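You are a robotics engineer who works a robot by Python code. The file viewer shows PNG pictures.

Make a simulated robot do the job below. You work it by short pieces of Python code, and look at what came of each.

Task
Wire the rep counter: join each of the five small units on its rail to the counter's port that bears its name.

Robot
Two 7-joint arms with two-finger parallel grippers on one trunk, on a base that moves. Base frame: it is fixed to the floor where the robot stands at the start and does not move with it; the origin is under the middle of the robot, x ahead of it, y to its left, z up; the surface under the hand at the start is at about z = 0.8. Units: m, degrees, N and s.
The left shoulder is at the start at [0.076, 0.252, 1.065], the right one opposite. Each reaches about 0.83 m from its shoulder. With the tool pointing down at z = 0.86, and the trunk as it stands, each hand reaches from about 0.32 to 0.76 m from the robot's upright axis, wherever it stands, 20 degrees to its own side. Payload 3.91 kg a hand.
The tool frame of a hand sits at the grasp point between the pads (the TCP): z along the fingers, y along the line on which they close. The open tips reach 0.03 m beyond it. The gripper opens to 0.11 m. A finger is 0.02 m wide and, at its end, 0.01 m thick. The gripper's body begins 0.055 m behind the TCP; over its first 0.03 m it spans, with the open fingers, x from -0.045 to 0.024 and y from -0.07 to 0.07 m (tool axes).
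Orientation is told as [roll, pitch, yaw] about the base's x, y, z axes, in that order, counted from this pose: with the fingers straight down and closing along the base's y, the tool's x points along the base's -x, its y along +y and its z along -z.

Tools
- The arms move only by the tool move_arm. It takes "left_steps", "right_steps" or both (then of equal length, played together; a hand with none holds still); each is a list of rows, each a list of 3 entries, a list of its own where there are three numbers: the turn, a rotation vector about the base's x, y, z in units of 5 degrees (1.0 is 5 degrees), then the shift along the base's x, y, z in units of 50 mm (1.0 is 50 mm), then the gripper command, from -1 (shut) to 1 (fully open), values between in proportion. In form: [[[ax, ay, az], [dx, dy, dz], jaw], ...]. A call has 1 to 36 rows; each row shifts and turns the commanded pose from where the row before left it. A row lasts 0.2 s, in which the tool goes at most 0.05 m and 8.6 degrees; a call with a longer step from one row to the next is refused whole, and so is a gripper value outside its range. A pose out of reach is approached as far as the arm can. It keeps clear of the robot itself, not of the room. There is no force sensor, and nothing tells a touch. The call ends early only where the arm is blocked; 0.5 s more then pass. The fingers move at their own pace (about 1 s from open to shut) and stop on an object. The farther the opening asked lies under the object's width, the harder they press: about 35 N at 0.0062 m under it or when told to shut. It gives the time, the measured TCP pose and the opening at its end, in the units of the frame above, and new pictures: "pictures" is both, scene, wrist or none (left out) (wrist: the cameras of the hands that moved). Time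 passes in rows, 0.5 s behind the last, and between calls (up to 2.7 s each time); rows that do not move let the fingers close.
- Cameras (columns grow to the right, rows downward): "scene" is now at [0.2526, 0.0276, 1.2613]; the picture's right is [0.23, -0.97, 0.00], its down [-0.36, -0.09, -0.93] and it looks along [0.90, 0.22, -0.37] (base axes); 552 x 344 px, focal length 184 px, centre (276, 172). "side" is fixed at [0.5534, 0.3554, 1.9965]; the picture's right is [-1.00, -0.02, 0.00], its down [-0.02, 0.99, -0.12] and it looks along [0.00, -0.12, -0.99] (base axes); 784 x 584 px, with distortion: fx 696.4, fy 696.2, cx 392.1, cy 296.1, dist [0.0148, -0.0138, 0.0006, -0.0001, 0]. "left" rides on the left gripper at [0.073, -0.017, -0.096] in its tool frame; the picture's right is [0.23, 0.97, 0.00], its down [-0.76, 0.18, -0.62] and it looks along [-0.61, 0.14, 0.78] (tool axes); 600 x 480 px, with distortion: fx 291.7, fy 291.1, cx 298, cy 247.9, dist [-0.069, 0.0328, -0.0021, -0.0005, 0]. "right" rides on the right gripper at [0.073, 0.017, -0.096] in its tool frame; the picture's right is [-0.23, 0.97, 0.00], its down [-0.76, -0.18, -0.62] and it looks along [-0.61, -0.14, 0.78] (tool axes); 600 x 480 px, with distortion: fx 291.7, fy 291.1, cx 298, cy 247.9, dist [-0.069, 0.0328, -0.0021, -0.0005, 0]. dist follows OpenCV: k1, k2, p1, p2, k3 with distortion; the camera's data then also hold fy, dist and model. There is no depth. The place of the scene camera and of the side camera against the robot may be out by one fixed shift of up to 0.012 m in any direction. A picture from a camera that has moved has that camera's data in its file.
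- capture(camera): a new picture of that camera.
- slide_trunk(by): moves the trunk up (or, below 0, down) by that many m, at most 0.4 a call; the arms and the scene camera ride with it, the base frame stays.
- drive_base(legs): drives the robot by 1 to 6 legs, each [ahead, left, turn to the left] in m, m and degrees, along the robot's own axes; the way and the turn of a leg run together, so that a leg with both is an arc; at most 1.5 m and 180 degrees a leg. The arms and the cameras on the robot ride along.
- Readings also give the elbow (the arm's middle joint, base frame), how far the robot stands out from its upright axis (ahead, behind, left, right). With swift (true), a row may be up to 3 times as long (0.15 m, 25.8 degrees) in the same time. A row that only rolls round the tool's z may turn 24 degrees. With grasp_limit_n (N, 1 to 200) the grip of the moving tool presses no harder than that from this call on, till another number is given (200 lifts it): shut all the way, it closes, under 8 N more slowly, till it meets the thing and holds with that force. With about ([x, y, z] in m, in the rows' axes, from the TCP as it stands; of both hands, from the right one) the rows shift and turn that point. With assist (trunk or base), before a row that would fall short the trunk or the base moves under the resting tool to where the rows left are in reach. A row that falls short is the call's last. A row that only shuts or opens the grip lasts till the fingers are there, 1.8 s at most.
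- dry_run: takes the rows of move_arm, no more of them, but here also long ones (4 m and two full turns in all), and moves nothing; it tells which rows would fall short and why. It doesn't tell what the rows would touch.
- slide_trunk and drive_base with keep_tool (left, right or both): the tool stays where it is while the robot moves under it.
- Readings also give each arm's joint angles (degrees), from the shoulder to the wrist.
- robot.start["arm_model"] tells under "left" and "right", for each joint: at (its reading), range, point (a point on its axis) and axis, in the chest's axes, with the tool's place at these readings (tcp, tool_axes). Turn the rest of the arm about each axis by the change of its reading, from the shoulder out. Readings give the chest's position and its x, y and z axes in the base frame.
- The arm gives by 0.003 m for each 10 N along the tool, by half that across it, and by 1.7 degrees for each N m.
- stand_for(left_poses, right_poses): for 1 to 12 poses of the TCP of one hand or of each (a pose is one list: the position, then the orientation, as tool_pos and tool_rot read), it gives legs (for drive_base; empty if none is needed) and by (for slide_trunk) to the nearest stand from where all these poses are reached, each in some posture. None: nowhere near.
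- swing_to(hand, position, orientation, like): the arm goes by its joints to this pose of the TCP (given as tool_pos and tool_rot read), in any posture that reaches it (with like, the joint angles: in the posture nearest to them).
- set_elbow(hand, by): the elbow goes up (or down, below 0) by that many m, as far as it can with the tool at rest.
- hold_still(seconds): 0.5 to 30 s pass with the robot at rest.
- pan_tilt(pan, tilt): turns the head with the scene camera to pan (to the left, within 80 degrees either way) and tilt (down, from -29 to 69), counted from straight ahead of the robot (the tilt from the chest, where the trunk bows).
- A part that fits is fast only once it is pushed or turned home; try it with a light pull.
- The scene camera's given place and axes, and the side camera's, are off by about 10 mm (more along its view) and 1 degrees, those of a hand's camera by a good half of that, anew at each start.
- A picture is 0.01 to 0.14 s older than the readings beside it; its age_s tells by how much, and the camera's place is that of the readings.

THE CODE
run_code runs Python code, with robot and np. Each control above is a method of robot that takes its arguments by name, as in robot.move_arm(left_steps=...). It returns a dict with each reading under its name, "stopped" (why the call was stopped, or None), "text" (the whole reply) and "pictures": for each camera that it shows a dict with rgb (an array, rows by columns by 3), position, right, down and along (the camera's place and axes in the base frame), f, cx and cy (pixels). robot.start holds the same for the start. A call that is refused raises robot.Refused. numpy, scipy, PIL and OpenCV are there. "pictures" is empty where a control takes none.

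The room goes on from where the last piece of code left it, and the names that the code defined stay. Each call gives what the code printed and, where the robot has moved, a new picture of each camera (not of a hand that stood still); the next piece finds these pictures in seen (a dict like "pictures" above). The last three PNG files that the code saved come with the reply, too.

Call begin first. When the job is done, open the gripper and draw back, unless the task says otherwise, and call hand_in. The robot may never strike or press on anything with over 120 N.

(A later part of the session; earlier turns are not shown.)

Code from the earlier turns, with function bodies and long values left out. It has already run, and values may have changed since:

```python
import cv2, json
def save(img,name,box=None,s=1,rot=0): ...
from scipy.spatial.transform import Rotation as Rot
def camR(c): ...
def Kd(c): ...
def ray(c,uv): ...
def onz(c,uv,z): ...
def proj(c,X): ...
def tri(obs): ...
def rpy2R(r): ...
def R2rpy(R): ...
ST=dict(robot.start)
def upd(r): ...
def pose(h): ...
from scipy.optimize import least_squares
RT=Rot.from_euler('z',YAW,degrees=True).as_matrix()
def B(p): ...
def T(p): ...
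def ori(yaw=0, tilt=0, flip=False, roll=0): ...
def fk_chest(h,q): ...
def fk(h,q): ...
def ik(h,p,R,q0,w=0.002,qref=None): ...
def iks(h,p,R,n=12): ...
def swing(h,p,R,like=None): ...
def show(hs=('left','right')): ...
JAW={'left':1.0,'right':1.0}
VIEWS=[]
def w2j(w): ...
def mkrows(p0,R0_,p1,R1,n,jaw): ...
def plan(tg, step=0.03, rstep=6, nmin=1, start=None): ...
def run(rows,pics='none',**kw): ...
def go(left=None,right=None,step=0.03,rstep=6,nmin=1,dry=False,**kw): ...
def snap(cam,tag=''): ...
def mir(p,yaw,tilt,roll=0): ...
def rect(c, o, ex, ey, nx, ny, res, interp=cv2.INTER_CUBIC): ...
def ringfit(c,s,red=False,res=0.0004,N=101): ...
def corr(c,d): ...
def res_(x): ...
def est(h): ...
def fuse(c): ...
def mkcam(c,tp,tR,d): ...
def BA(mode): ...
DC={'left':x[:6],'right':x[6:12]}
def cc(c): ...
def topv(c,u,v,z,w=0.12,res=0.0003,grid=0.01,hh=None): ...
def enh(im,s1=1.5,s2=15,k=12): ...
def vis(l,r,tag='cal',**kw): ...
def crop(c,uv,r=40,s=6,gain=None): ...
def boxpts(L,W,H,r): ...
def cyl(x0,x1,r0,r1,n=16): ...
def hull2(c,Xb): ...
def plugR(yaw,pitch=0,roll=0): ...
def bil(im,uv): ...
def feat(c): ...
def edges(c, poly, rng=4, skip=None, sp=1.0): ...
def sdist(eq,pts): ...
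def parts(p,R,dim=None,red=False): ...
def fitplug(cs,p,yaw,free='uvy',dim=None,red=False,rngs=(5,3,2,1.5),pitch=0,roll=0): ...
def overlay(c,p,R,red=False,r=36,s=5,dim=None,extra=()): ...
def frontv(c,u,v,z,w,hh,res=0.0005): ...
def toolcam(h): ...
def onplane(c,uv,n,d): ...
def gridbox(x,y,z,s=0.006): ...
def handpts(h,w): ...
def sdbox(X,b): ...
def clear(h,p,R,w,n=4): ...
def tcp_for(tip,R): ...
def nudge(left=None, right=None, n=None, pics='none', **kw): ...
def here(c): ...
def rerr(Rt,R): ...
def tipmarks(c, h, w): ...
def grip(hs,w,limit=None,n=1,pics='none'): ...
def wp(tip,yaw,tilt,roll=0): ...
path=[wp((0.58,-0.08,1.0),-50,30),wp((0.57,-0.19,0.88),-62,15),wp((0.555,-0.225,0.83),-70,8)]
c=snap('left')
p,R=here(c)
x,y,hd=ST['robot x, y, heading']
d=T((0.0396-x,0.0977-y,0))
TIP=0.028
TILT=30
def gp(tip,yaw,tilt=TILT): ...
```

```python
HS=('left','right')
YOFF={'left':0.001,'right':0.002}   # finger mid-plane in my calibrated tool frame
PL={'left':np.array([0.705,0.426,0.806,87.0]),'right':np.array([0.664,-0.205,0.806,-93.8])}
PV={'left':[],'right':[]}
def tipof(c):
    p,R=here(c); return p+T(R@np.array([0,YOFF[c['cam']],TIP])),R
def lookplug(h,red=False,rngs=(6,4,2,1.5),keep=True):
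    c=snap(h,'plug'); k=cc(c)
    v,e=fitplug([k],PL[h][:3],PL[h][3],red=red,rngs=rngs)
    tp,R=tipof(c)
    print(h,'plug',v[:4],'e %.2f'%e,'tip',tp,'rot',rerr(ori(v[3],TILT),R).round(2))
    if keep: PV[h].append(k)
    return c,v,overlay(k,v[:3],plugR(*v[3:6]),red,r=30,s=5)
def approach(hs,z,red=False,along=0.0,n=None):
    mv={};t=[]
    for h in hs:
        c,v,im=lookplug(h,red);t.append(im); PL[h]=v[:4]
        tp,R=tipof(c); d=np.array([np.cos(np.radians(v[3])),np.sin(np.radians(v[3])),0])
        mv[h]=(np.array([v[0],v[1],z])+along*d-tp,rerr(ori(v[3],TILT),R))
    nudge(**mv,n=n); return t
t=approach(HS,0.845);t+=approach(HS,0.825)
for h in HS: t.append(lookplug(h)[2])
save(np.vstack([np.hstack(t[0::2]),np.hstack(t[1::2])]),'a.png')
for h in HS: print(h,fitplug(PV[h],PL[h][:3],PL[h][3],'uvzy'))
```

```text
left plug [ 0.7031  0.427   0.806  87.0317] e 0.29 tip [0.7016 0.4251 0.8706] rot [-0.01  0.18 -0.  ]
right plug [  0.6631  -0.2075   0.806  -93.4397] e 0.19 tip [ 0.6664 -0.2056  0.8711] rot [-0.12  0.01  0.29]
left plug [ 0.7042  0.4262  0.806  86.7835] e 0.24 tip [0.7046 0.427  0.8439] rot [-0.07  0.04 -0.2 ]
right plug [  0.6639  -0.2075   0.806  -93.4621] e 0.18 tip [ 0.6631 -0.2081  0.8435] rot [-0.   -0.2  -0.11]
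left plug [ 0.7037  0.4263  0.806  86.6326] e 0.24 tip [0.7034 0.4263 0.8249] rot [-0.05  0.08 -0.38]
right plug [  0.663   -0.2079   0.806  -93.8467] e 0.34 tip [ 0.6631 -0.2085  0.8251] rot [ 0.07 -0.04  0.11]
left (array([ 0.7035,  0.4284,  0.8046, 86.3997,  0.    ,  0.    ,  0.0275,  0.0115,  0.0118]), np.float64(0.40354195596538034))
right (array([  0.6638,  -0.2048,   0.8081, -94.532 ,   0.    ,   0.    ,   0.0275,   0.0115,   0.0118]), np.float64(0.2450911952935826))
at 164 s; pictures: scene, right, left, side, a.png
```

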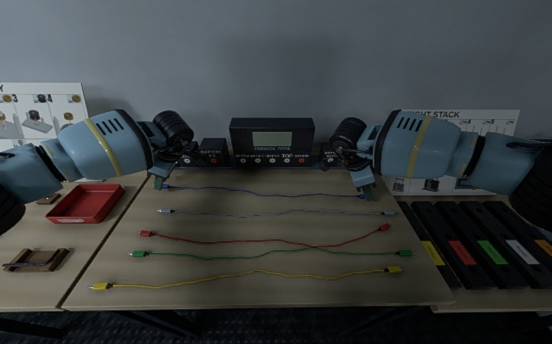

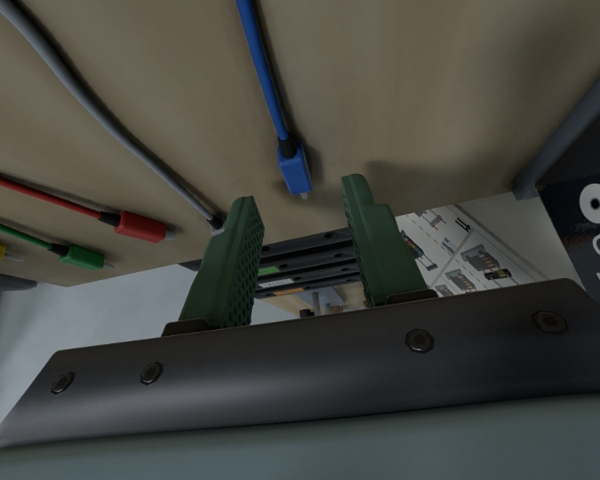

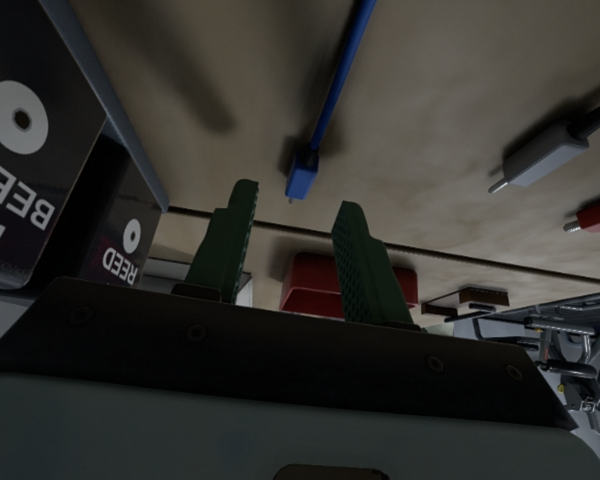

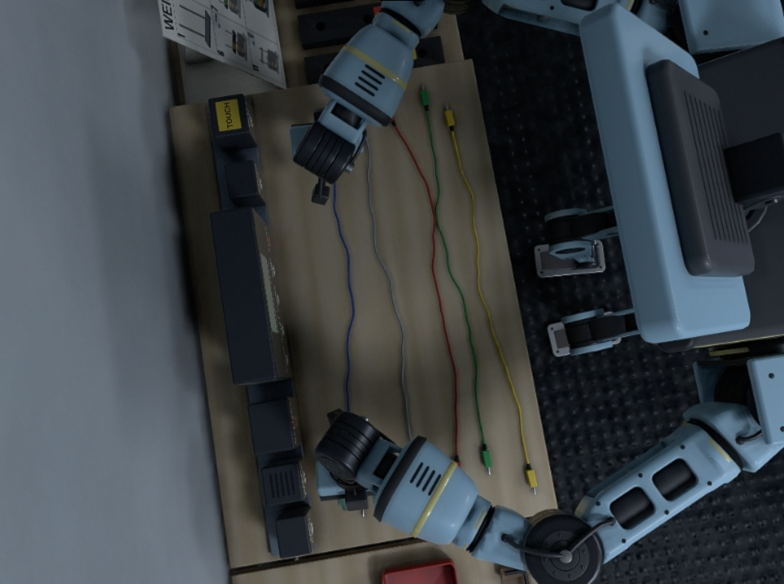

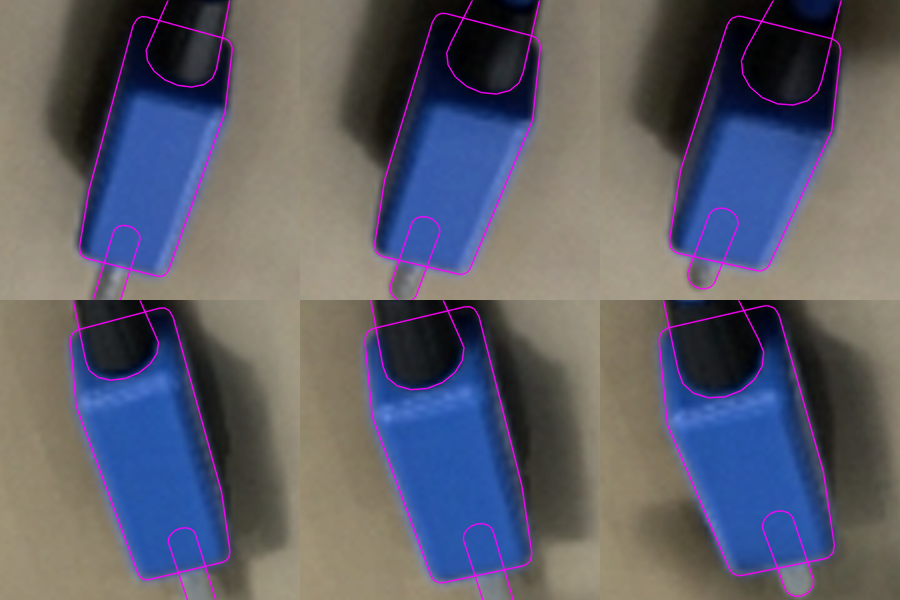

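```python
t=approach(HS,0.8065,n=4)
t=[];G0={}
for h in HS:
    c,v,im=lookplug(h);G0[h]=(c,v); t.append(overlay(cc(c),v[:3],plugR(*v[3:6]),r=60,s=5))
save(np.hstack(t),'a.png')
```

```text
left plug [ 0.7037  0.4263  0.806  86.6019] e 0.26 tip [0.7034 0.4263 0.8249] rot [-0.05  0.08 -0.41]
right plug [  0.663   -0.2079   0.806  -93.8639] e 0.34 tip [ 0.6631 -0.2085  0.8251] rot [ 0.07 -0.04  0.09]
left plug [ 0.7038  0.4271  0.806  86.2646] e 0.27 tip [0.7044 0.4264 0.8077] rot [-0.03  0.02 -0.26]
right plug [  0.6628  -0.2092   0.806  -92.25  ] e 0.22 tip [ 0.6626 -0.2081  0.8074] rot [0.05 0.09 1.08]
at 165 s; pictures: scene, right, left, side, a.png
```

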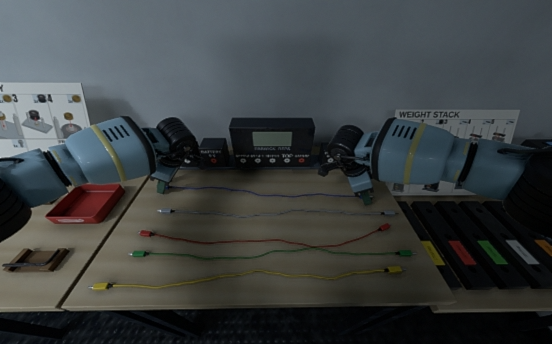

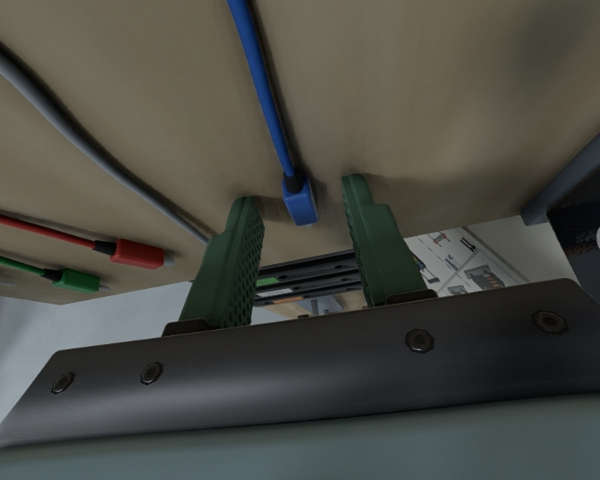

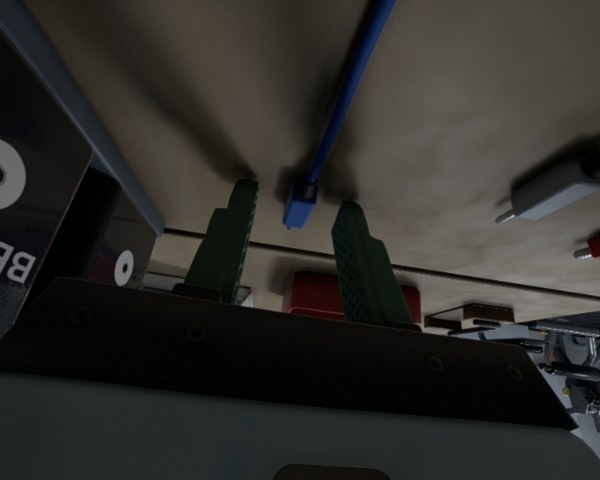

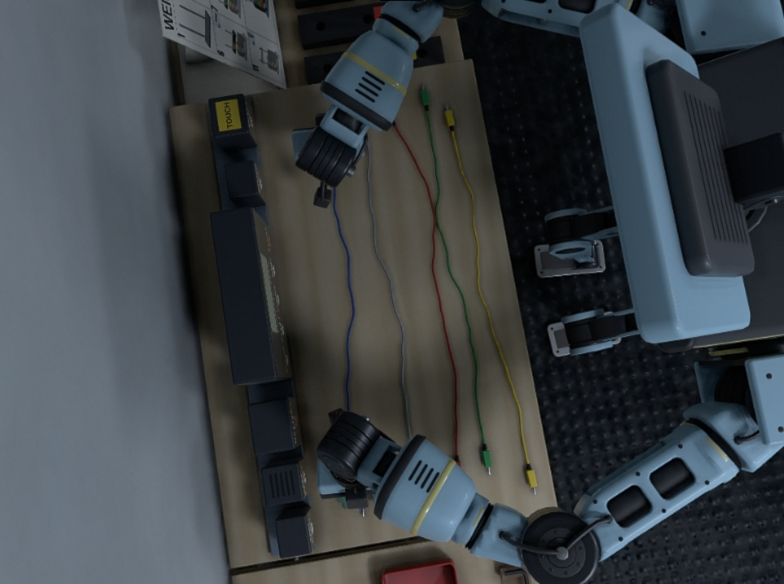

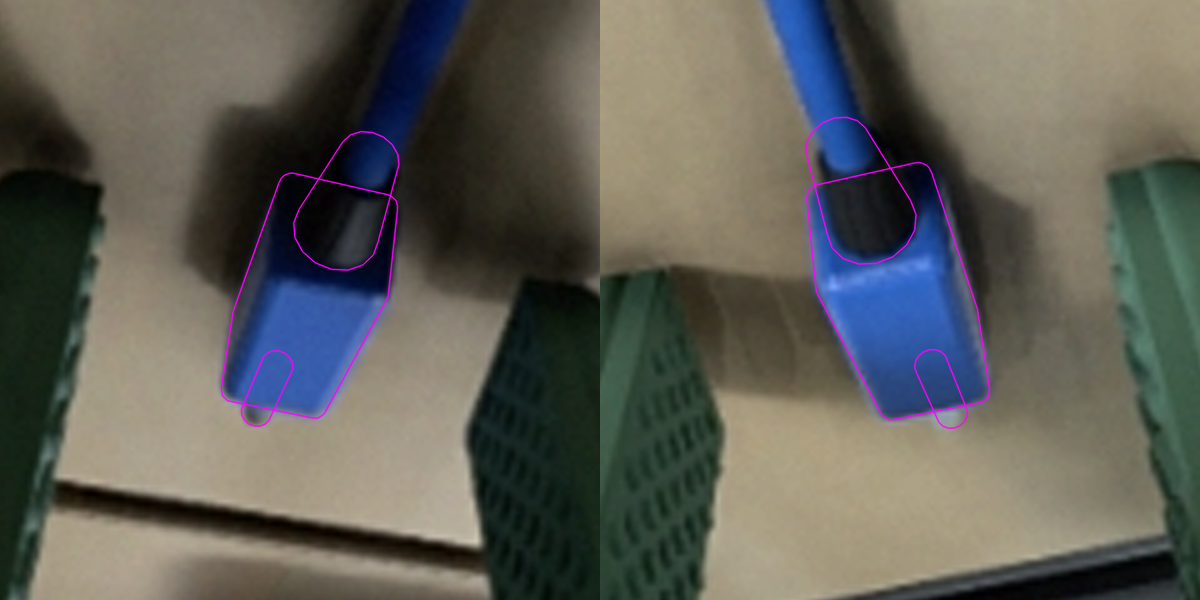

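```python
grip(HS,0,limit=15,n=1); print(ST['left_width'],ST['right_width'])
grip(HS,0,limit=200,n=2); print(ST['left_width'],ST['right_width'])
t=[];t2=[]
for h in HS:
    c=snap(h,'closed'); t.append(crop(c,(300,207),35,8)[0])
nudge(left=(0,-0.004,0.02),right=(0,0.004,0.02),n=4)
for h in HS:
    c=snap(h,'lift'); t2.append(crop(c,(300,207),35,8)[0])
save(np.vstack([np.hstack(t),np.hstack(t2)]),'a.png'); print(ST['left_width'],ST['right_width'])
```

```text
0.0112 0.0113
0.0107 0.0107
0.0107 0.0107
at 169 s; pictures: scene, right, left, side, a.png
```

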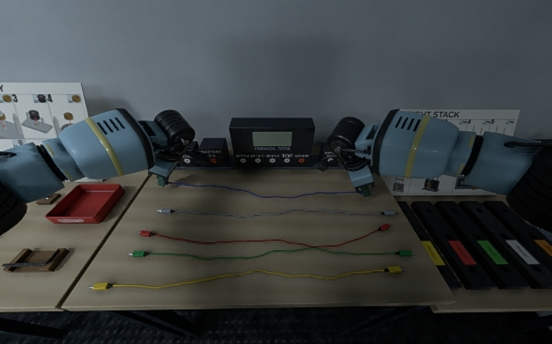

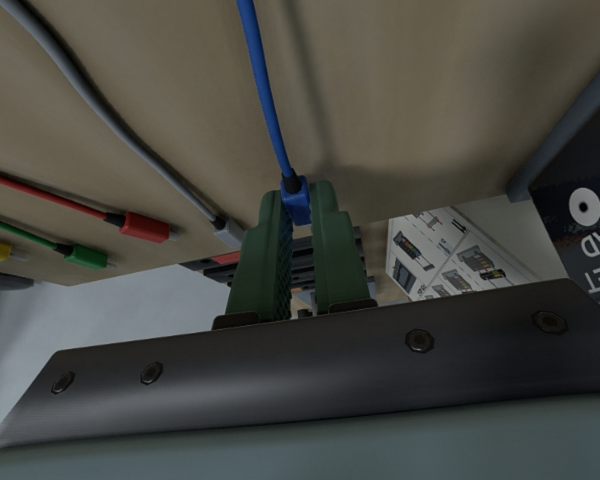

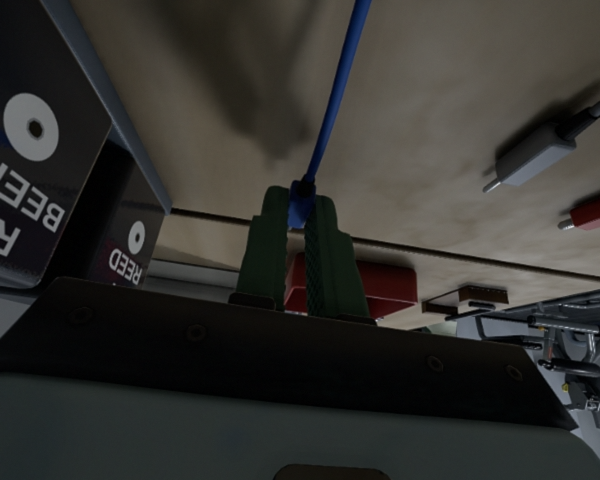

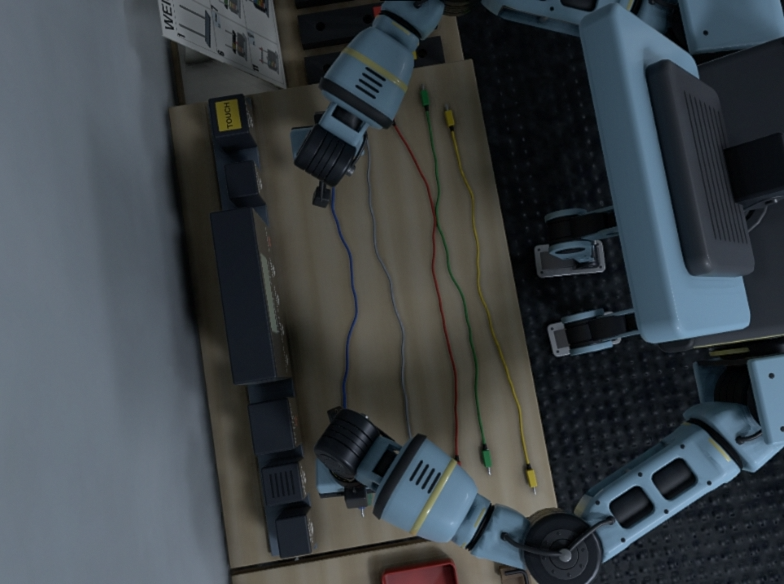

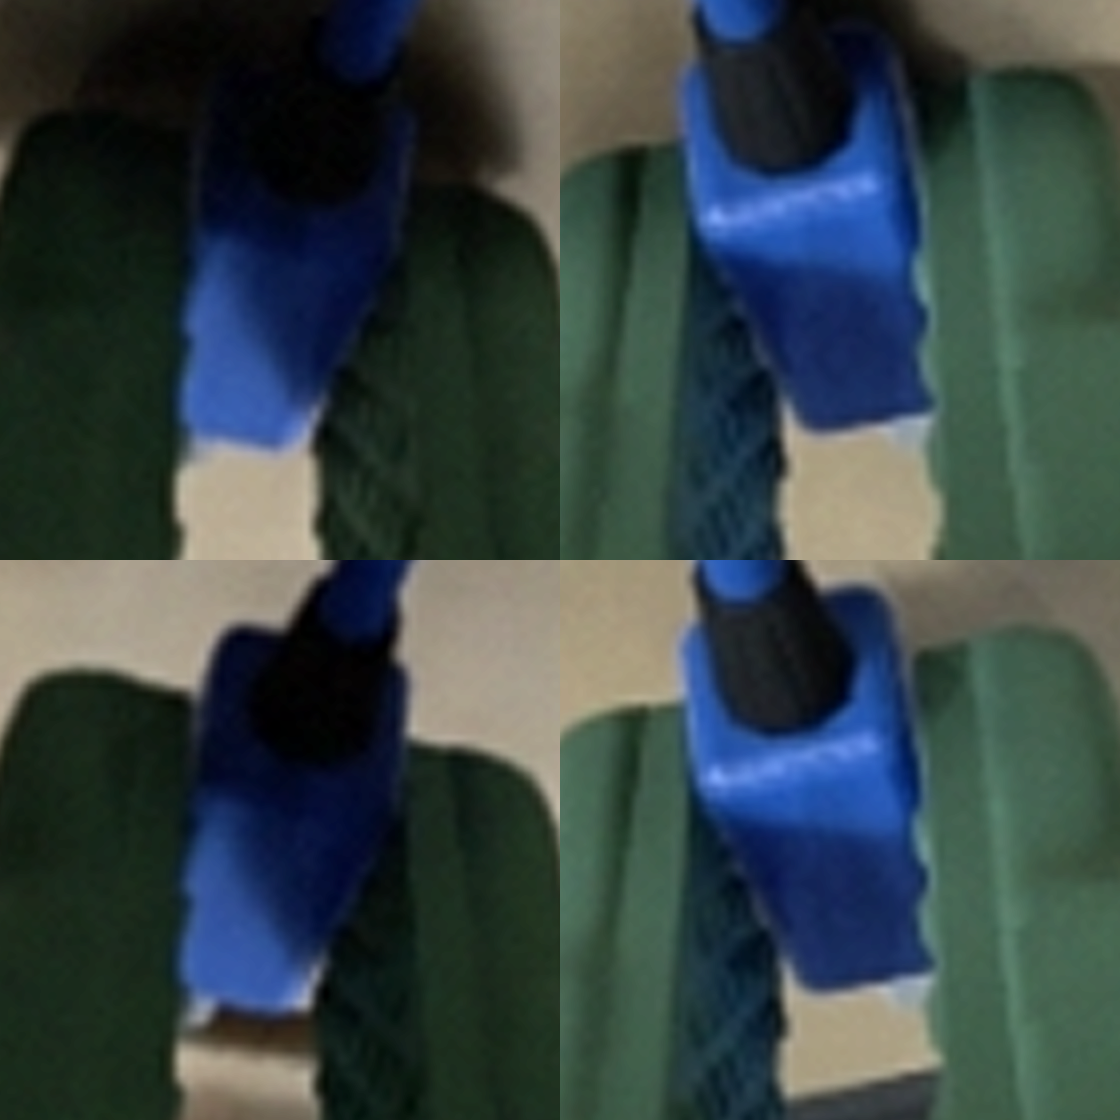

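```python
RY=0.36
SV=dict(uTOP=0.4504,uBEEPER=0.3703,uBATTERY=0.2803,pBOTTOM=0.1805,pRESET=0.1305,pBEEPER=0.0805,pTOP=0.0305,pBATTERY=-0.0195,uBOTTOM=-0.1196,uRESET=-0.2295)
SOCK={k:np.array([0.7896-0.0063*(v-0.08),v,0.8454]) for k,v in SV.items()}
lw=[gp((0.69,0.41,0.89),65),gp((0.66,0.39,0.92),25),gp((0.66,0.37,0.92),0),gp((0.71,0.37,0.875),RY)]
rw=[gp((0.66,-0.18,0.89),-68),gp((0.66,-0.10,0.92),-25),gp((0.66,0.02,0.92),0),gp((0.71,0.08,0.875),RY)]
go(left=lw,right=rw,dry=True)
go(left=lw,right=rw,step=0.015,rstep=4); show()
```

```text
every row is in reach
 off left [2.1 0.2 1.1] [-0.17 -0.1  -0.26]
 off right [-0.6  1.1 -1.7] [ 0.17  0.2  -0.16]
left T [0.6981 0.3701 0.9003] rpy [ -0.2 -30.1   0.2] w 0.0108 q [123.9, 51.3, -93.4, 99.9, -112.9, 68.9, -126.1] elb [0.3754 0.583  1.0739]
right T [0.6954 0.081  0.8975] rpy [  0.2 -29.8   0.1] w 0.0107 q [129.5, 10.7, -101.5, 83.1, -110.6, 72.4, -102.6] elb [ 0.4728 -0.194   1.1059]
at 176 s; pictures: scene, right, left, side
```

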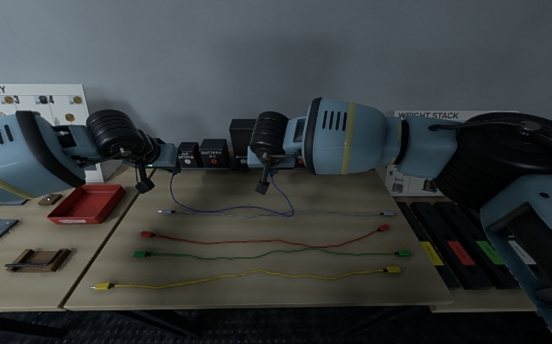

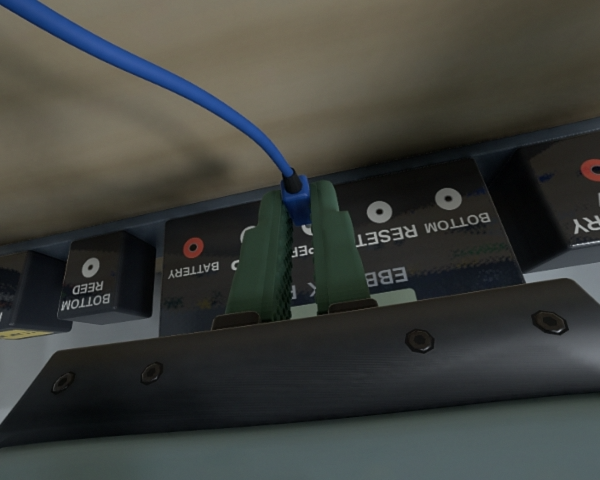

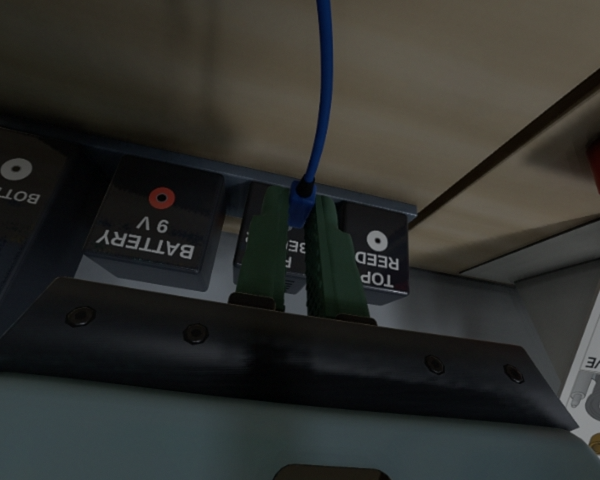

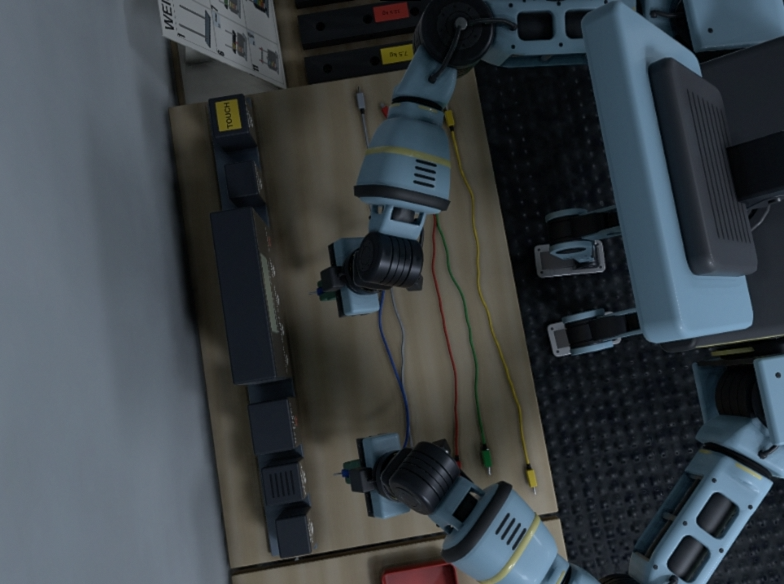

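```python
# work in a 'grip frame' G: axes = table axes when hand is at ori(0,TILT); origin = TCP
RG=RT.T@ori(0,TILT)          # tool->G
def gcam(c):
    # pseudo camera whose 'table frame' is G
    k=mkcam(c,np.zeros(3),ori(0,TILT),DC[c['cam']]); k.pop('F',None); return k
def toG(c,X):
    p,R=here(c); return RG@(R.T@B(np.array(X)-p))
def fromG(c,Xg):
    p,R=here(c); return p+T(R@(RG.T@np.array(Xg)))
def fingers_G(h,w,yo):
    out=[]
    for s in(-1,1):
        out.append(np.array([[x,yo+s*y,z] for x in(-.0100,.0100) for y in (w/2-0.0002,w/2+.012) for z in (-0.05,TIP)])@RG.T@RT.T)
    return out
INH={}
def fit_inhand(c,p0,red=False,free='vz',pitch=0,yaw=0,rngs=(3,2,1.5),dbg=None):
    h=c['cam'];k=gcam(c); val=np.array([*p0,yaw,pitch,0.]); keys='uvzypq'; idx=[keys.index(a) for a in free]; sc=np.array([.001,.001,.001,1,1,1])[idx]
    def un(x):
        v=val.copy();v[idx]=x*sc;return v
    x=val[idx]/sc
    for rng in rngs:
        v=un(x); bx,pin,boot=parts(v[:3],plugR(*v[3:]),None,red)
        near=fingers_G(h,0.0107,v[1])[0 if h=='left' else 1]
        e1=hull2(k,pin)[1];e2=hull2(k,boot)[1];e3=hull2(k,near)[1]
        E=edges(k,hull2(k,bx)[0],rng,lambda q:(sdist(e1,q)<0.7)|(sdist(e2,q)<1.0)|(sdist(e3,q)<1.0),sp=0.5)[0]
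        def f(x):
            v=un(x); return sdist(hull2(k,parts(v[:3],plugR(*v[3:]),None,red)[0])[1],E)
        s=least_squares(f,x,loss='cauchy',f_scale=0.15*rng+0.05); x=s.x
    v=un(x)
    im=overlay(k,v[:3],plugR(*v[3:]),red,r=32,s=9); _,M=crop(k,proj(k,B(v[:3])),32,9)
    for e in E@M[:,:2].T+M[:,2]: cv2.circle(im,(int(e[0]),int(e[1])),1,(255,255,0),-1)
    return v,np.median(np.abs(s.fun)),im
t=[]
for h in HS:
    c0,v0=G0[h]; pg=toG(c0,v0[:3]); print(h,'before closing',pg)
    pg[1]=YOFF[h]
    for c in [x for x in VIEWS if x['cam']==h and x['tag'] in('lift',)][-1:]+[snap(h,'held')]:
        for fr in ('vz','vzp','vzpy'):
            v,e,im=fit_inhand(c,pg,free=fr); print('  ',fr,v,round(e,2),'pin tip',v[:3]+plugR(*v[3:])@[0.028,0,0])
        t.append(im)
save(np.vstack([np.hstack(t[0::2]),np.hstack(t[1::2])]),'a.png')
```

```text
left before closing [ 0.0147  0.0017 -0.0259]
   vz [ 0.0147  0.0011 -0.0253  0.      0.      0.    ] 0.26 pin tip [ 0.0427  0.0011 -0.0253]
   vzp [ 0.0147  0.0011 -0.0253  0.     -0.3046  0.    ] 0.26 pin tip [ 0.0427  0.0011 -0.0254]
   vzpy [ 0.0147  0.0015 -0.0254  2.3921 -0.1816  0.    ] 0.1 pin tip [ 0.0427  0.0026 -0.0255]
   vz [ 0.0147  0.0014 -0.0254  0.      0.      0.    ] 0.19 pin tip [ 0.0427  0.0014 -0.0254]
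   vzp [ 0.0147  0.0013 -0.0254  0.     -0.3266  0.    ] 0.17 pin tip [ 0.0427  0.0013 -0.0256]
   vzpy [ 0.0147  0.0015 -0.0255  1.372  -0.2648  0.    ] 0.16 pin tip [ 0.0427  0.0022 -0.0256]
right before closing [ 0.0151  0.0023 -0.0256]
   vz [ 0.0151  0.0014 -0.0256  0.      0.      0.    ] 0.2 pin tip [ 0.0431  0.0014 -0.0256]
   vzp [ 0.0151  0.0015 -0.0255  0.     -0.4135  0.    ] 0.19 pin tip [ 0.0431  0.0015 -0.0257]
   vzpy [ 0.0151  0.0014 -0.0256 -0.7288 -0.3522  0.    ] 0.14 pin tip [ 0.0431  0.001  -0.0257]
   vz [ 0.0151  0.0018 -0.0256  0.      0.      0.    ] 0.23 pin tip [ 0.0431  0.0018 -0.0256]
   vzp [ 0.0151  0.0018 -0.0256  0.     -0.2923  0.    ] 0.18 pin tip [ 0.0431  0.0018 -0.0257]
   vzpy [ 0.0151  0.0015 -0.0256 -1.5734  0.0757  0.    ] 0.18 pin tip [ 0.0431  0.0007 -0.0256]
at 176 s; pictures: a.png
```

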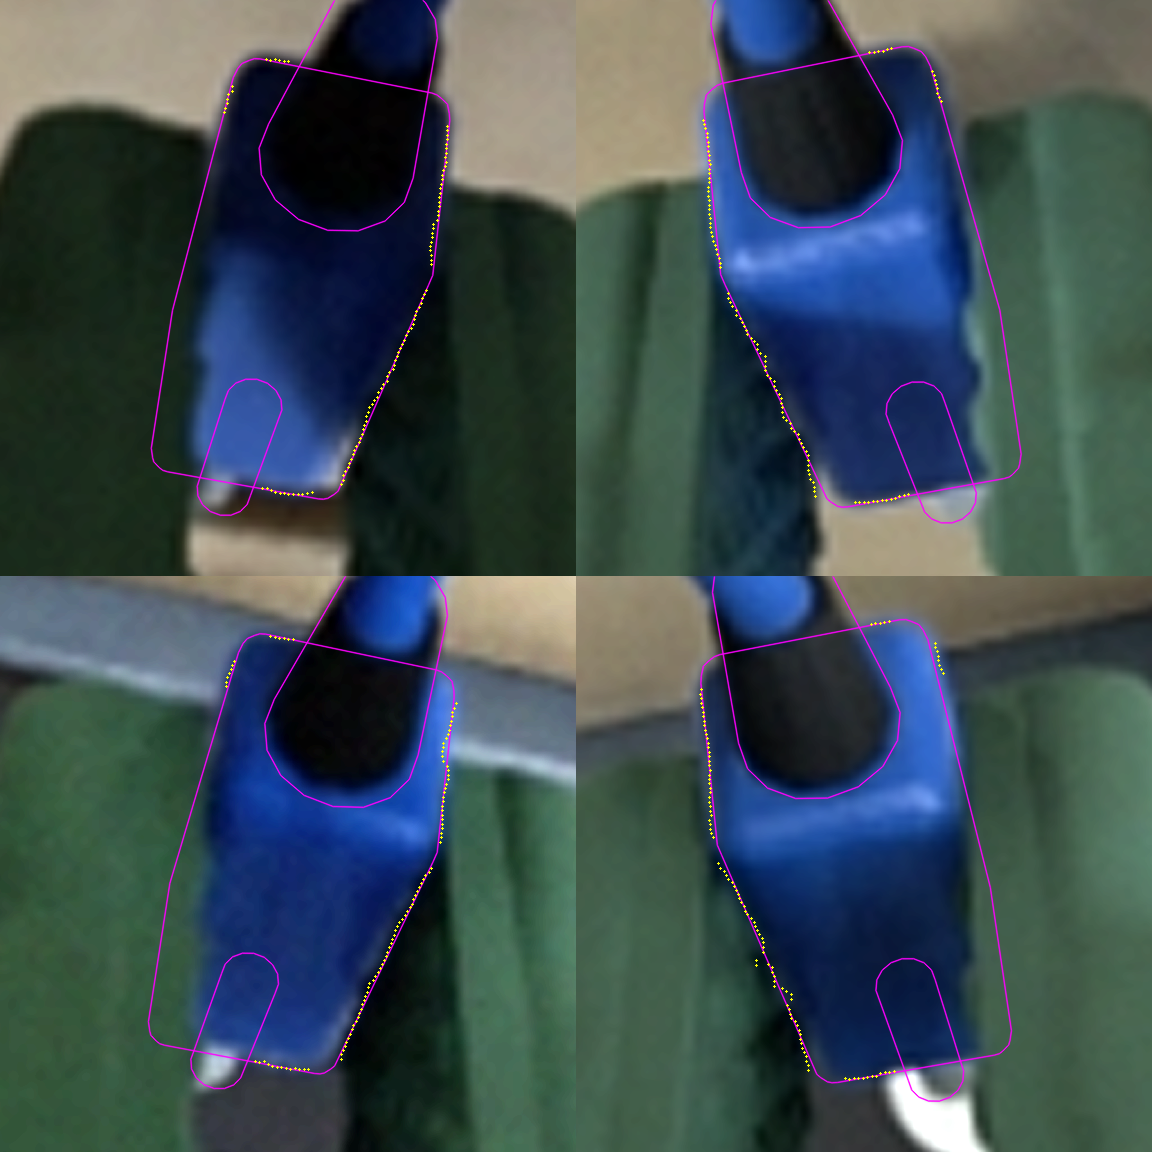

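```python
from scipy.special import erf
INH={'left':np.array([0.0147,0.0014,-0.0254]),'right':np.array([0.0151,0.0012,-0.0256])}
def occ(c,red=False):
    h=c['cam'];k=gcam(c); m=np.zeros(c['rgb'].shape[:2],np.uint8); w=c['width']; yo=YC[h]
    polys=[]
    for s in(-1,1):
        polys.append(np.array([[x,yo+s*y,z] for x in(-.0105,.0105) for y in (w/2-0.0002,w/2+.010) for z in (-0.055,TIP+0.001)])@RG.T@RT.T)
        polys.append(np.array([[x,yo+s*y,z] for x in(-.0105,.0115) for y in (w/2+0.004,w/2+.016) for z in (-0.055,0.003)])@RG.T@RT.T)
    if w<0.016: polys+=parts(INH[h],np.eye(3),None,red)
    for X in polys: cv2.fillConvexPoly(m,np.round(hull2(k,X)[0]*16).astype(np.int32),255,8,4)
    body=[(0,335),(55,274),(520,340),(600,440),(600,480),(0,480)] if h=='left' else [(0,430),(58,346),(575,275),(600,300),(600,480),(0,480)]
    cv2.fillPoly(m,[np.array(body,np.int32)],255)
    m[:2]=255;m[-2:]=255;m[:,:2]=255;m[:,-2:]=255
    return cv2.dilate(m,np.ones((3,3),np.uint8))
YC={'left':0.0014,'right':0.0013}
PLUGGED={}
def ring2(k,s,red,mask,res=0.0003,N=101,x0=(0,0)):
    g=rect(k,s,(0,-1,0),(0,0,-1),N,N,res)[...,0].astype(float)
    kk=dict(k);kk['rgb']=255-mask; ok=rect(kk,s,(0,-1,0),(0,0,-1),N,N,res,cv2.INTER_LINEAR)>250
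    yy,xx=(np.mgrid[:N,:N]-(N-1)/2)*res*1000; ri=3.15 if red else 2.4
    p=np.array([x0[0],x0[1],20,100,0.6]); 
    for it,rad in enumerate((12.5,11.0)):
        m=ok&(np.hypot(xx-p[0],yy-p[1])<rad)
        cov=(ok&(np.hypot(xx-p[0],yy-p[1])<9)).sum()/(np.pi*81/(res*1000)**2)
        if cov<0.15: return None
        def f(q):
            r=np.hypot(xx[m]-q[0],yy[m]-q[1])
            return q[2]+q[3]*0.5*(erf((r-ri)/q[4])-erf((r-9.15)/q[4]))-g[m]
        if it==0: p[2],p[3]=np.percentile(g[m],10),np.percentile(g[m],80)-np.percentile(g[m],10);p[4]=1.5
        s_=least_squares(f,p,loss='soft_l1',f_scale=max(p[3]*0.1,2),bounds=([-6,-6,-50,1,0.3],[6,6,255,300,3])); p=s_.x
    rel=np.sqrt(np.mean(s_.fun**2))/p[3]
    X=np.array(s)+np.array([0,-p[0],-p[1]])/1000
    return X,cov,rel
def locate(c,name,red=False,verbose=True):
    # returns offset e: true hand position = fused reading + e (table frame), judged near socket `name`
    k=cc(c);mask=occ(c,red);ob=[]
    for n,s in SOCK.items():
        if n in PLUGGED or abs(s[1]-SOCK[name][1])>0.125: continue
        uv=proj(k,B(s))
        if not(5<uv[0]<595 and 5<uv[1]<475): continue
        r=ring2(k,s,'BATT' in n,mask)
        if r is None or r[2]>0.13: continue
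        ob.append((n,proj(k,B(r[0])),r[1],r[2],(r[0]-s)*1000))
    if not ob: return np.zeros(3),[]
    def f(x):
        k2=dict(k);k2['position']=k['position']+B(x[:3]/1000)
        R2=Rot.from_rotvec(B(x[3:]),degrees=True).as_matrix()@camR(k);k2['right'],k2['down'],k2['along']=R2.T
        out=[(proj(k2,B(SOCK[n]))-uv)/((0.15 if n==name else 0.25)/min(cov,1)**1.0) for n,uv,cov,_,_ in ob]
        return np.r_[np.concatenate(out),x[:3]/0.7,x[3:]/0.15]
    s=least_squares(f,np.zeros(6)); x=s.x
    # apparent shift of the target socket in the hand's frame
    Rc=Rot.from_rotvec(x[3:],degrees=True); lever=SOCK[name]-T(k['position'])
    e=x[:3]/1000+Rc.apply(lever)-lever
    if verbose: print('  rings',[(n,round(cov,2),round(rel,2),d[1:].round(2).tolist()) for n,uv,cov,rel,d in ob],'e',(e*1000).round(2),'chi',np.abs(s.fun[:-6]).max().round(1))
    return e,ob
BIAS={'left':np.zeros(3),'right':np.zeros(3)}
def pinerr(h,name,red=False,c=None,verbose=True):
    # pin tip relative to socket mouth, in rail axes (mm)
    c=c or snap(h,name); e,ob=locate(c,name,red,verbose)
    tip=fromG(c,INH[h]+[0.014+(0.0095 if red else 0.014),0,0])+e+BIAS[h]
    d=Rot.from_euler('z',-RY,degrees=True).apply(tip-SOCK[name])
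    re=rerr(ori(RY,TILT),here(c)[1])
    if verbose: print(h,name,'pin-socket mm',(d*1000).round(2),'rot',re.round(2))
    return d,re,c
def railv(d): return Rot.from_euler('z',RY,degrees=True).apply(np.array(d,float))
TG={'left':'uBEEPER','right':'pBEEPER'}; SG={'left':1,'right':-1}
mv={}
for h in HS:
    d,re,c=pinerr(h,TG[h]); mv[h]=(railv(np.array([-0.015,-0.004*SG[h],-0.002])-d),re)
nudge(**mv,n=6)
t=[]
for h in HS:
    d,re,c=pinerr(h,TG[h]); t.append(crop(c,(300,228),40,7)[0])
save(np.hstack(t),'a.png')
```

```text
rings [('uTOP', np.float64(1.0), np.float64(0.05), [-0.03, 0.06]), ('uBATTERY', np.float64(1.0), np.float64(0.07), [-0.14, 0.65])] e [ 0.06  0.13 -0.37] chi 0.4
left uBEEPER pin-socket mm [-47.84   0.98  28.48] rot [0.14 0.08 0.23]
  rings [('pBOTTOM', np.float64(1.0), np.float64(0.09), [0.03, 0.39]), ('pRESET', np.float64(1.0), np.float64(0.08), [0.04, 0.43]), ('pBATTERY', np.float64(1.0), np.float64(0.06), [0.4, 0.64])] e [-0.33 -0.12 -0.33] chi 0.2
right pBEEPER pin-socket mm [-51.28   1.49  25.9 ] rot [-0.18 -0.16  0.15]
  rings [('uTOP', np.float64(1.0), np.float64(0.06), [0.74, 0.04]), ('uBEEPER', np.float64(0.23), np.float64(0.03), [0.44, 0.26]), ('uBATTERY', np.float64(1.0), np.float64(0.07), [0.32, 0.57])] e [ 0.34 -0.4  -0.43] chi 0.3
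left uBEEPER pin-socket mm [-15.58  -2.73  -3.1 ] rot [ 0.09 -0.02 -0.4 ]
  rings [('pBOTTOM', np.float64(1.0), np.float64(0.1), [-0.31, 1.17]), ('pRESET', np.float64(1.0), np.float64(0.08), [-0.12, 1.32]), ('pBEEPER', np.float64(0.35), np.float64(0.07), [0.12, 1.36]), ('pTOP', np.float64(0.37), np.float64(0.07), [0.29, 1.52]), ('pBATTERY', np.float64(1.0), np.float64(0.08), [0.33, 1.44])] e [-0.54  0.03 -1.1 ] chi 0.3
right pBEEPER pin-socket mm [-14.02   3.48  -1.56] rot [-0.14  0.18  0.09]
at 178 s; pictures: scene, right, left, side, a.png
```

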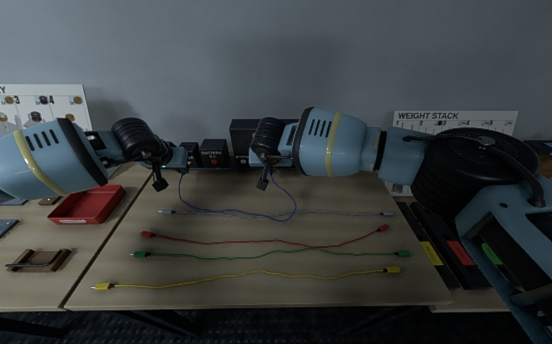

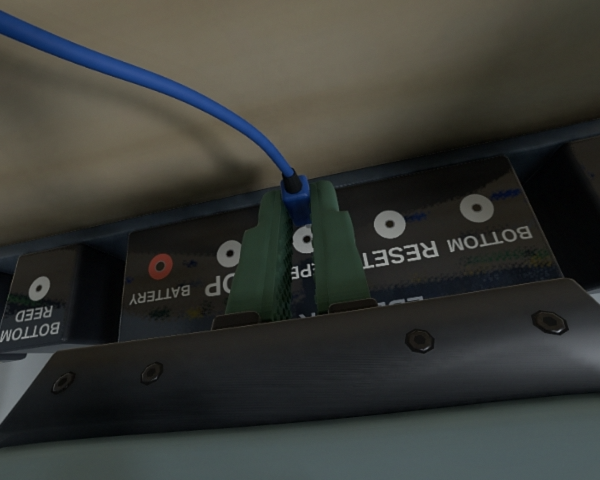

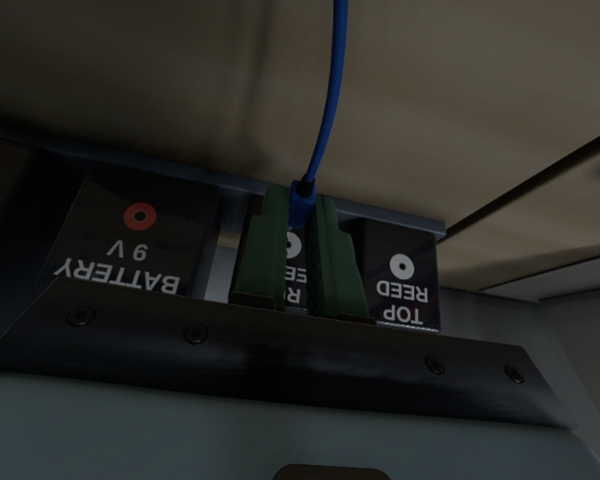

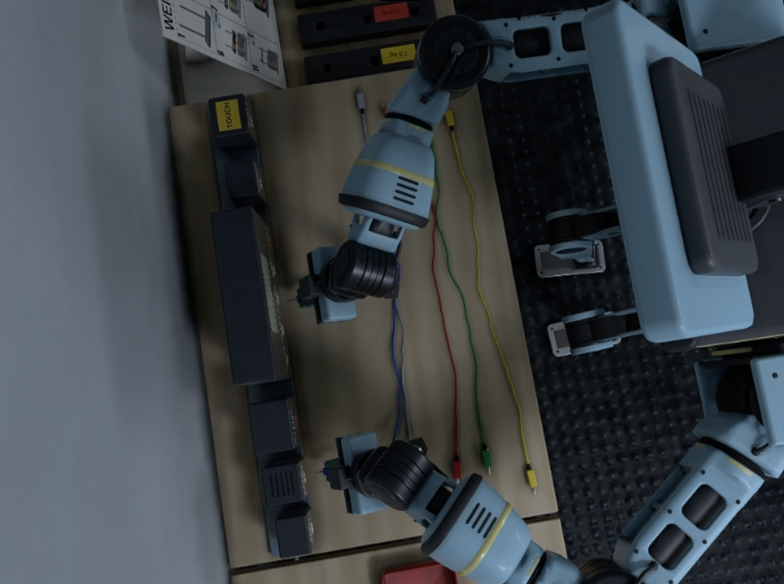

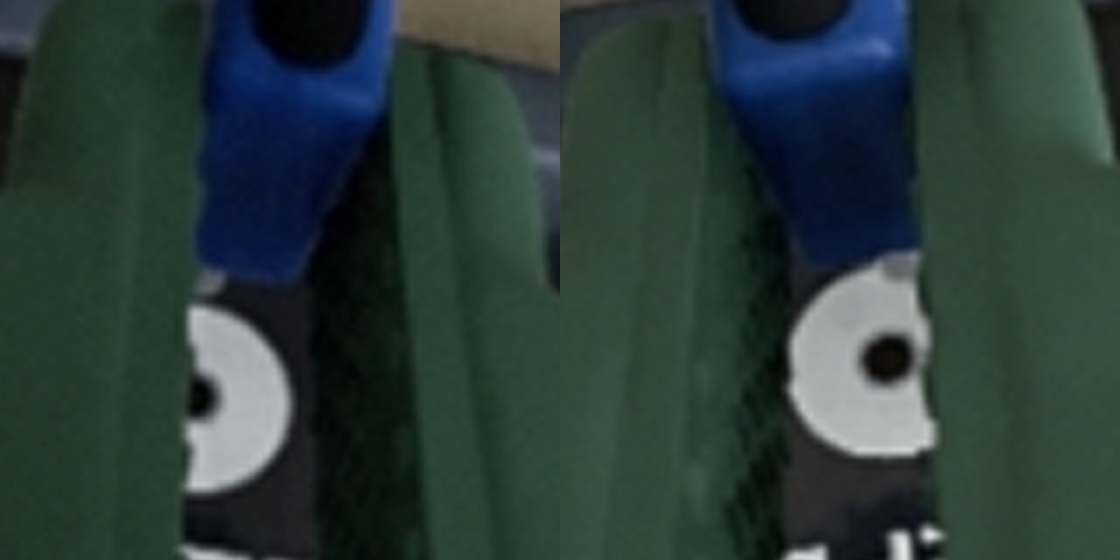

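```python
d,re,c=pinerr('left','uBEEPER')
nudge(left=(railv(np.array([-0.005,0,0])-d),re),n=4)
nudge(right=(-0.03,0,0.01),n=3)
go(right=gp((0.725,0.23,0.865),35),step=0.015,rstep=4)
d,re,cL=pinerr('left','uBEEPER'); cR=snap('right','obs')
def observe(cO,cH,name,red=False,d=None):
    # fit held plug of cH's hand in observer picture cO, relative to the socket ring seen in the same picture
    k=cc(cO); mask=occ(cO,red); h=cH['cam']
    e,ob=locate(cH,name,red,False)
    pc=fromG(cH,INH[h])+e
    bx,pin,boot=parts(pc,plugR(RY),None,red)
    m2=mask.copy()
    for X in (bx,pin): cv2.fillConvexPoly(m2,np.round(hull2(k,X)[0]*16).astype(np.int32),255,8,4)
    r=ring2(k,SOCK[name],red,cv2.dilate(m2,np.ones((3,3),np.uint8)))
    print('obs ring',r and ((r[0]-SOCK[name])*1000,r[1],r[2]))
    if r: k['position']=k['position']-B(r[0]-SOCK[name])
    return k,pc
k,pc=observe(cR,cL,'uBEEPER')
a=np.linspace(0,2*np.pi,24);circ=lambda s,r:np.c_[np.full(24,s[0]),s[1]+r*np.cos(a),s[2]+r*np.sin(a)]@RT.T
im=overlay(k,pc+[0.014,0,0]-[0.014,0,0],plugR(RY),r=40,s=12,extra=[circ(SOCK['uBEEPER'],0.009),circ(SOCK['uBEEPER'],0.0023)])
im0,_=crop(k,proj(k,B(pc)),40,12)
save(np.vstack([im0[240:720],im[240:720]]),'a.png')
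```

```text
rings [('uTOP', np.float64(1.0), np.float64(0.06), [0.74, 0.04]), ('uBEEPER', np.float64(0.23), np.float64(0.03), [0.45, 0.26]), ('uBATTERY', np.float64(1.0), np.float64(0.07), [0.31, 0.57])] e [ 0.34 -0.4  -0.44] chi 0.3
left uBEEPER pin-socket mm [-15.58  -2.73  -3.1 ] rot [ 0.09 -0.02 -0.4 ]
  rings [('uTOP', np.float64(1.0), np.float64(0.05), [0.17, -0.13]), ('uBEEPER', np.float64(0.17), np.float64(0.04), [0.34, 0.02]), ('uBATTERY', np.float64(1.0), np.float64(0.07), [0.73, 0.28])] e [-0.49 -0.43  0.16] chi 0.3
left uBEEPER pin-socket mm [-4.9  -0.58 -0.7 ] rot [-0.36 -0.01  0.24]
obs ring (array([0.    , 0.3628, 1.3633]), np.float64(0.8725227657949018), np.float64(0.05794022264482309))
at 182 s; pictures: scene, right, left, side, a.png
```

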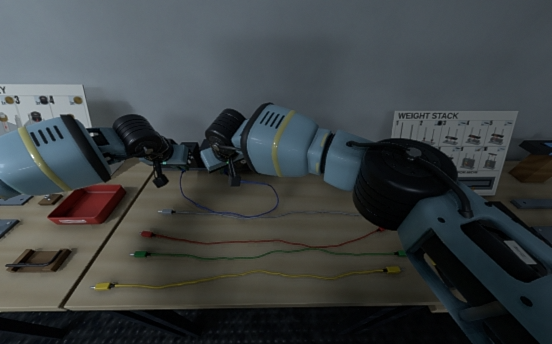

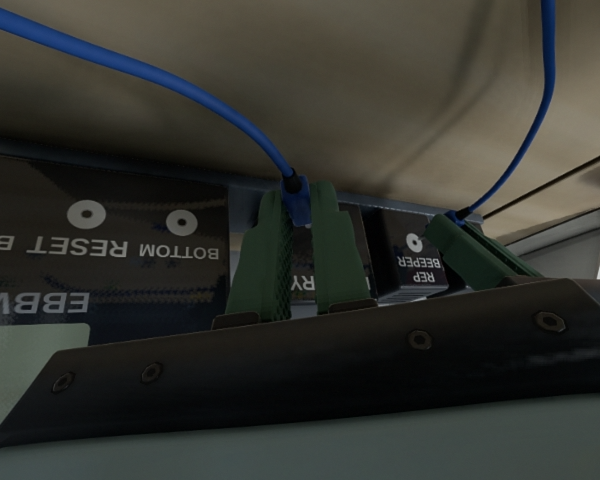

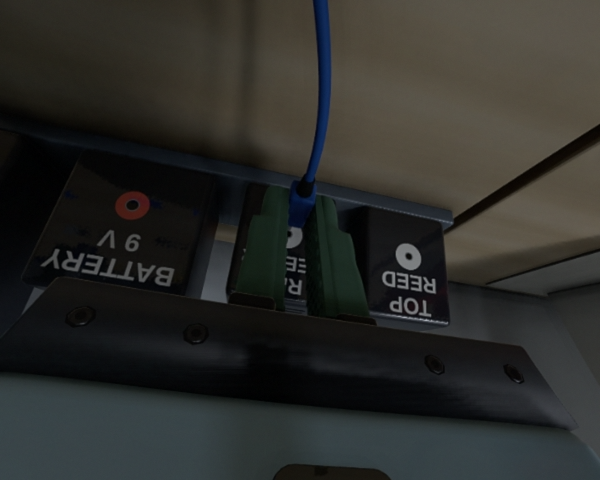

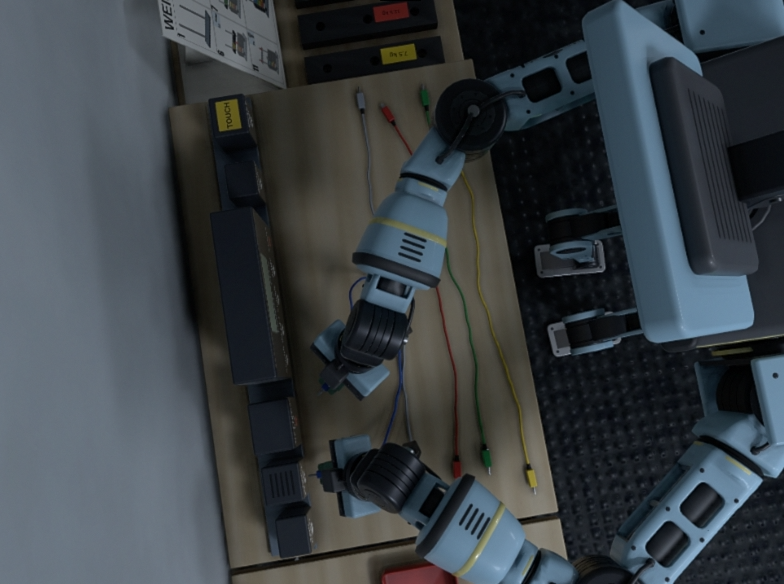

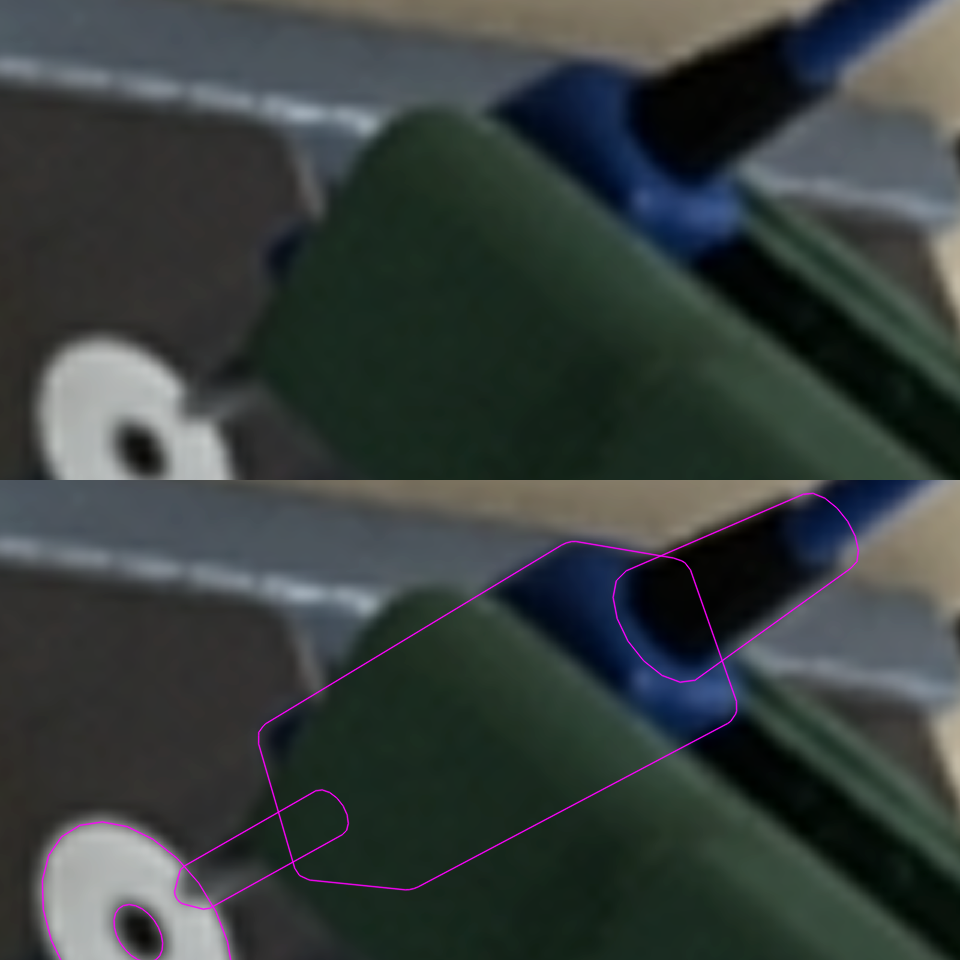

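```python
INH['left']=np.array([0.0141,0.0014,-0.0251])
def center(h,name,x,red=False,tol=0.00025,it=3):
    for i in range(it):
        d,re,c=pinerr(h,name,red,verbose=False); err=np.array([x,0,0])-d
        print(h,'at',(d*1000).round(2),'rot',re.round(2))
        if np.abs(err[1:]).max()<tol and abs(err[0])<0.001: break
        nudge(**{h:(railv(err),re*(np.abs(re)>0.3))},n=max(2,int(np.linalg.norm(err)/0.004)))
    return d
center('left','uBEEPER',-0.003)
t=[]
def obsim(name,hO='right'):
    c=snap(hO,'obs'); return crop(c,proj(cc(c),B(SOCK[name]-[0.012,0,0])),30,6)[0]
t.append(obsim('uBEEPER'))
for s in (0.003,0.002,0.002):
    nudge(left=railv((s,0,0)),n=2); d,re,c=pinerr('left','uBEEPER',verbose=False); print(s,(d*1000).round(2),re.round(2)); t.append(obsim('uBEEPER'))
save(np.hstack(t),'a.png')
```

```text
left at [-5.51 -0.58 -0.4 ] rot [-0.36 -0.01  0.24]
left at [-3.56 -0.66  0.65] rot [ 0.12 -0.03  0.14]
left at [-2.3   0.27  0.58] rot [ 0.12 -0.02  0.23]
0.003 [ 0.55 -1.1   0.28] [ 0.08 -0.    0.21]
0.002 [ 1.61 -0.42 -0.17] [ 0.09 -0.04  0.11]
0.002 [3.38 0.23 0.25] [ 0.07 -0.02  0.11]
at 186 s; pictures: scene, left, side, a.png
```

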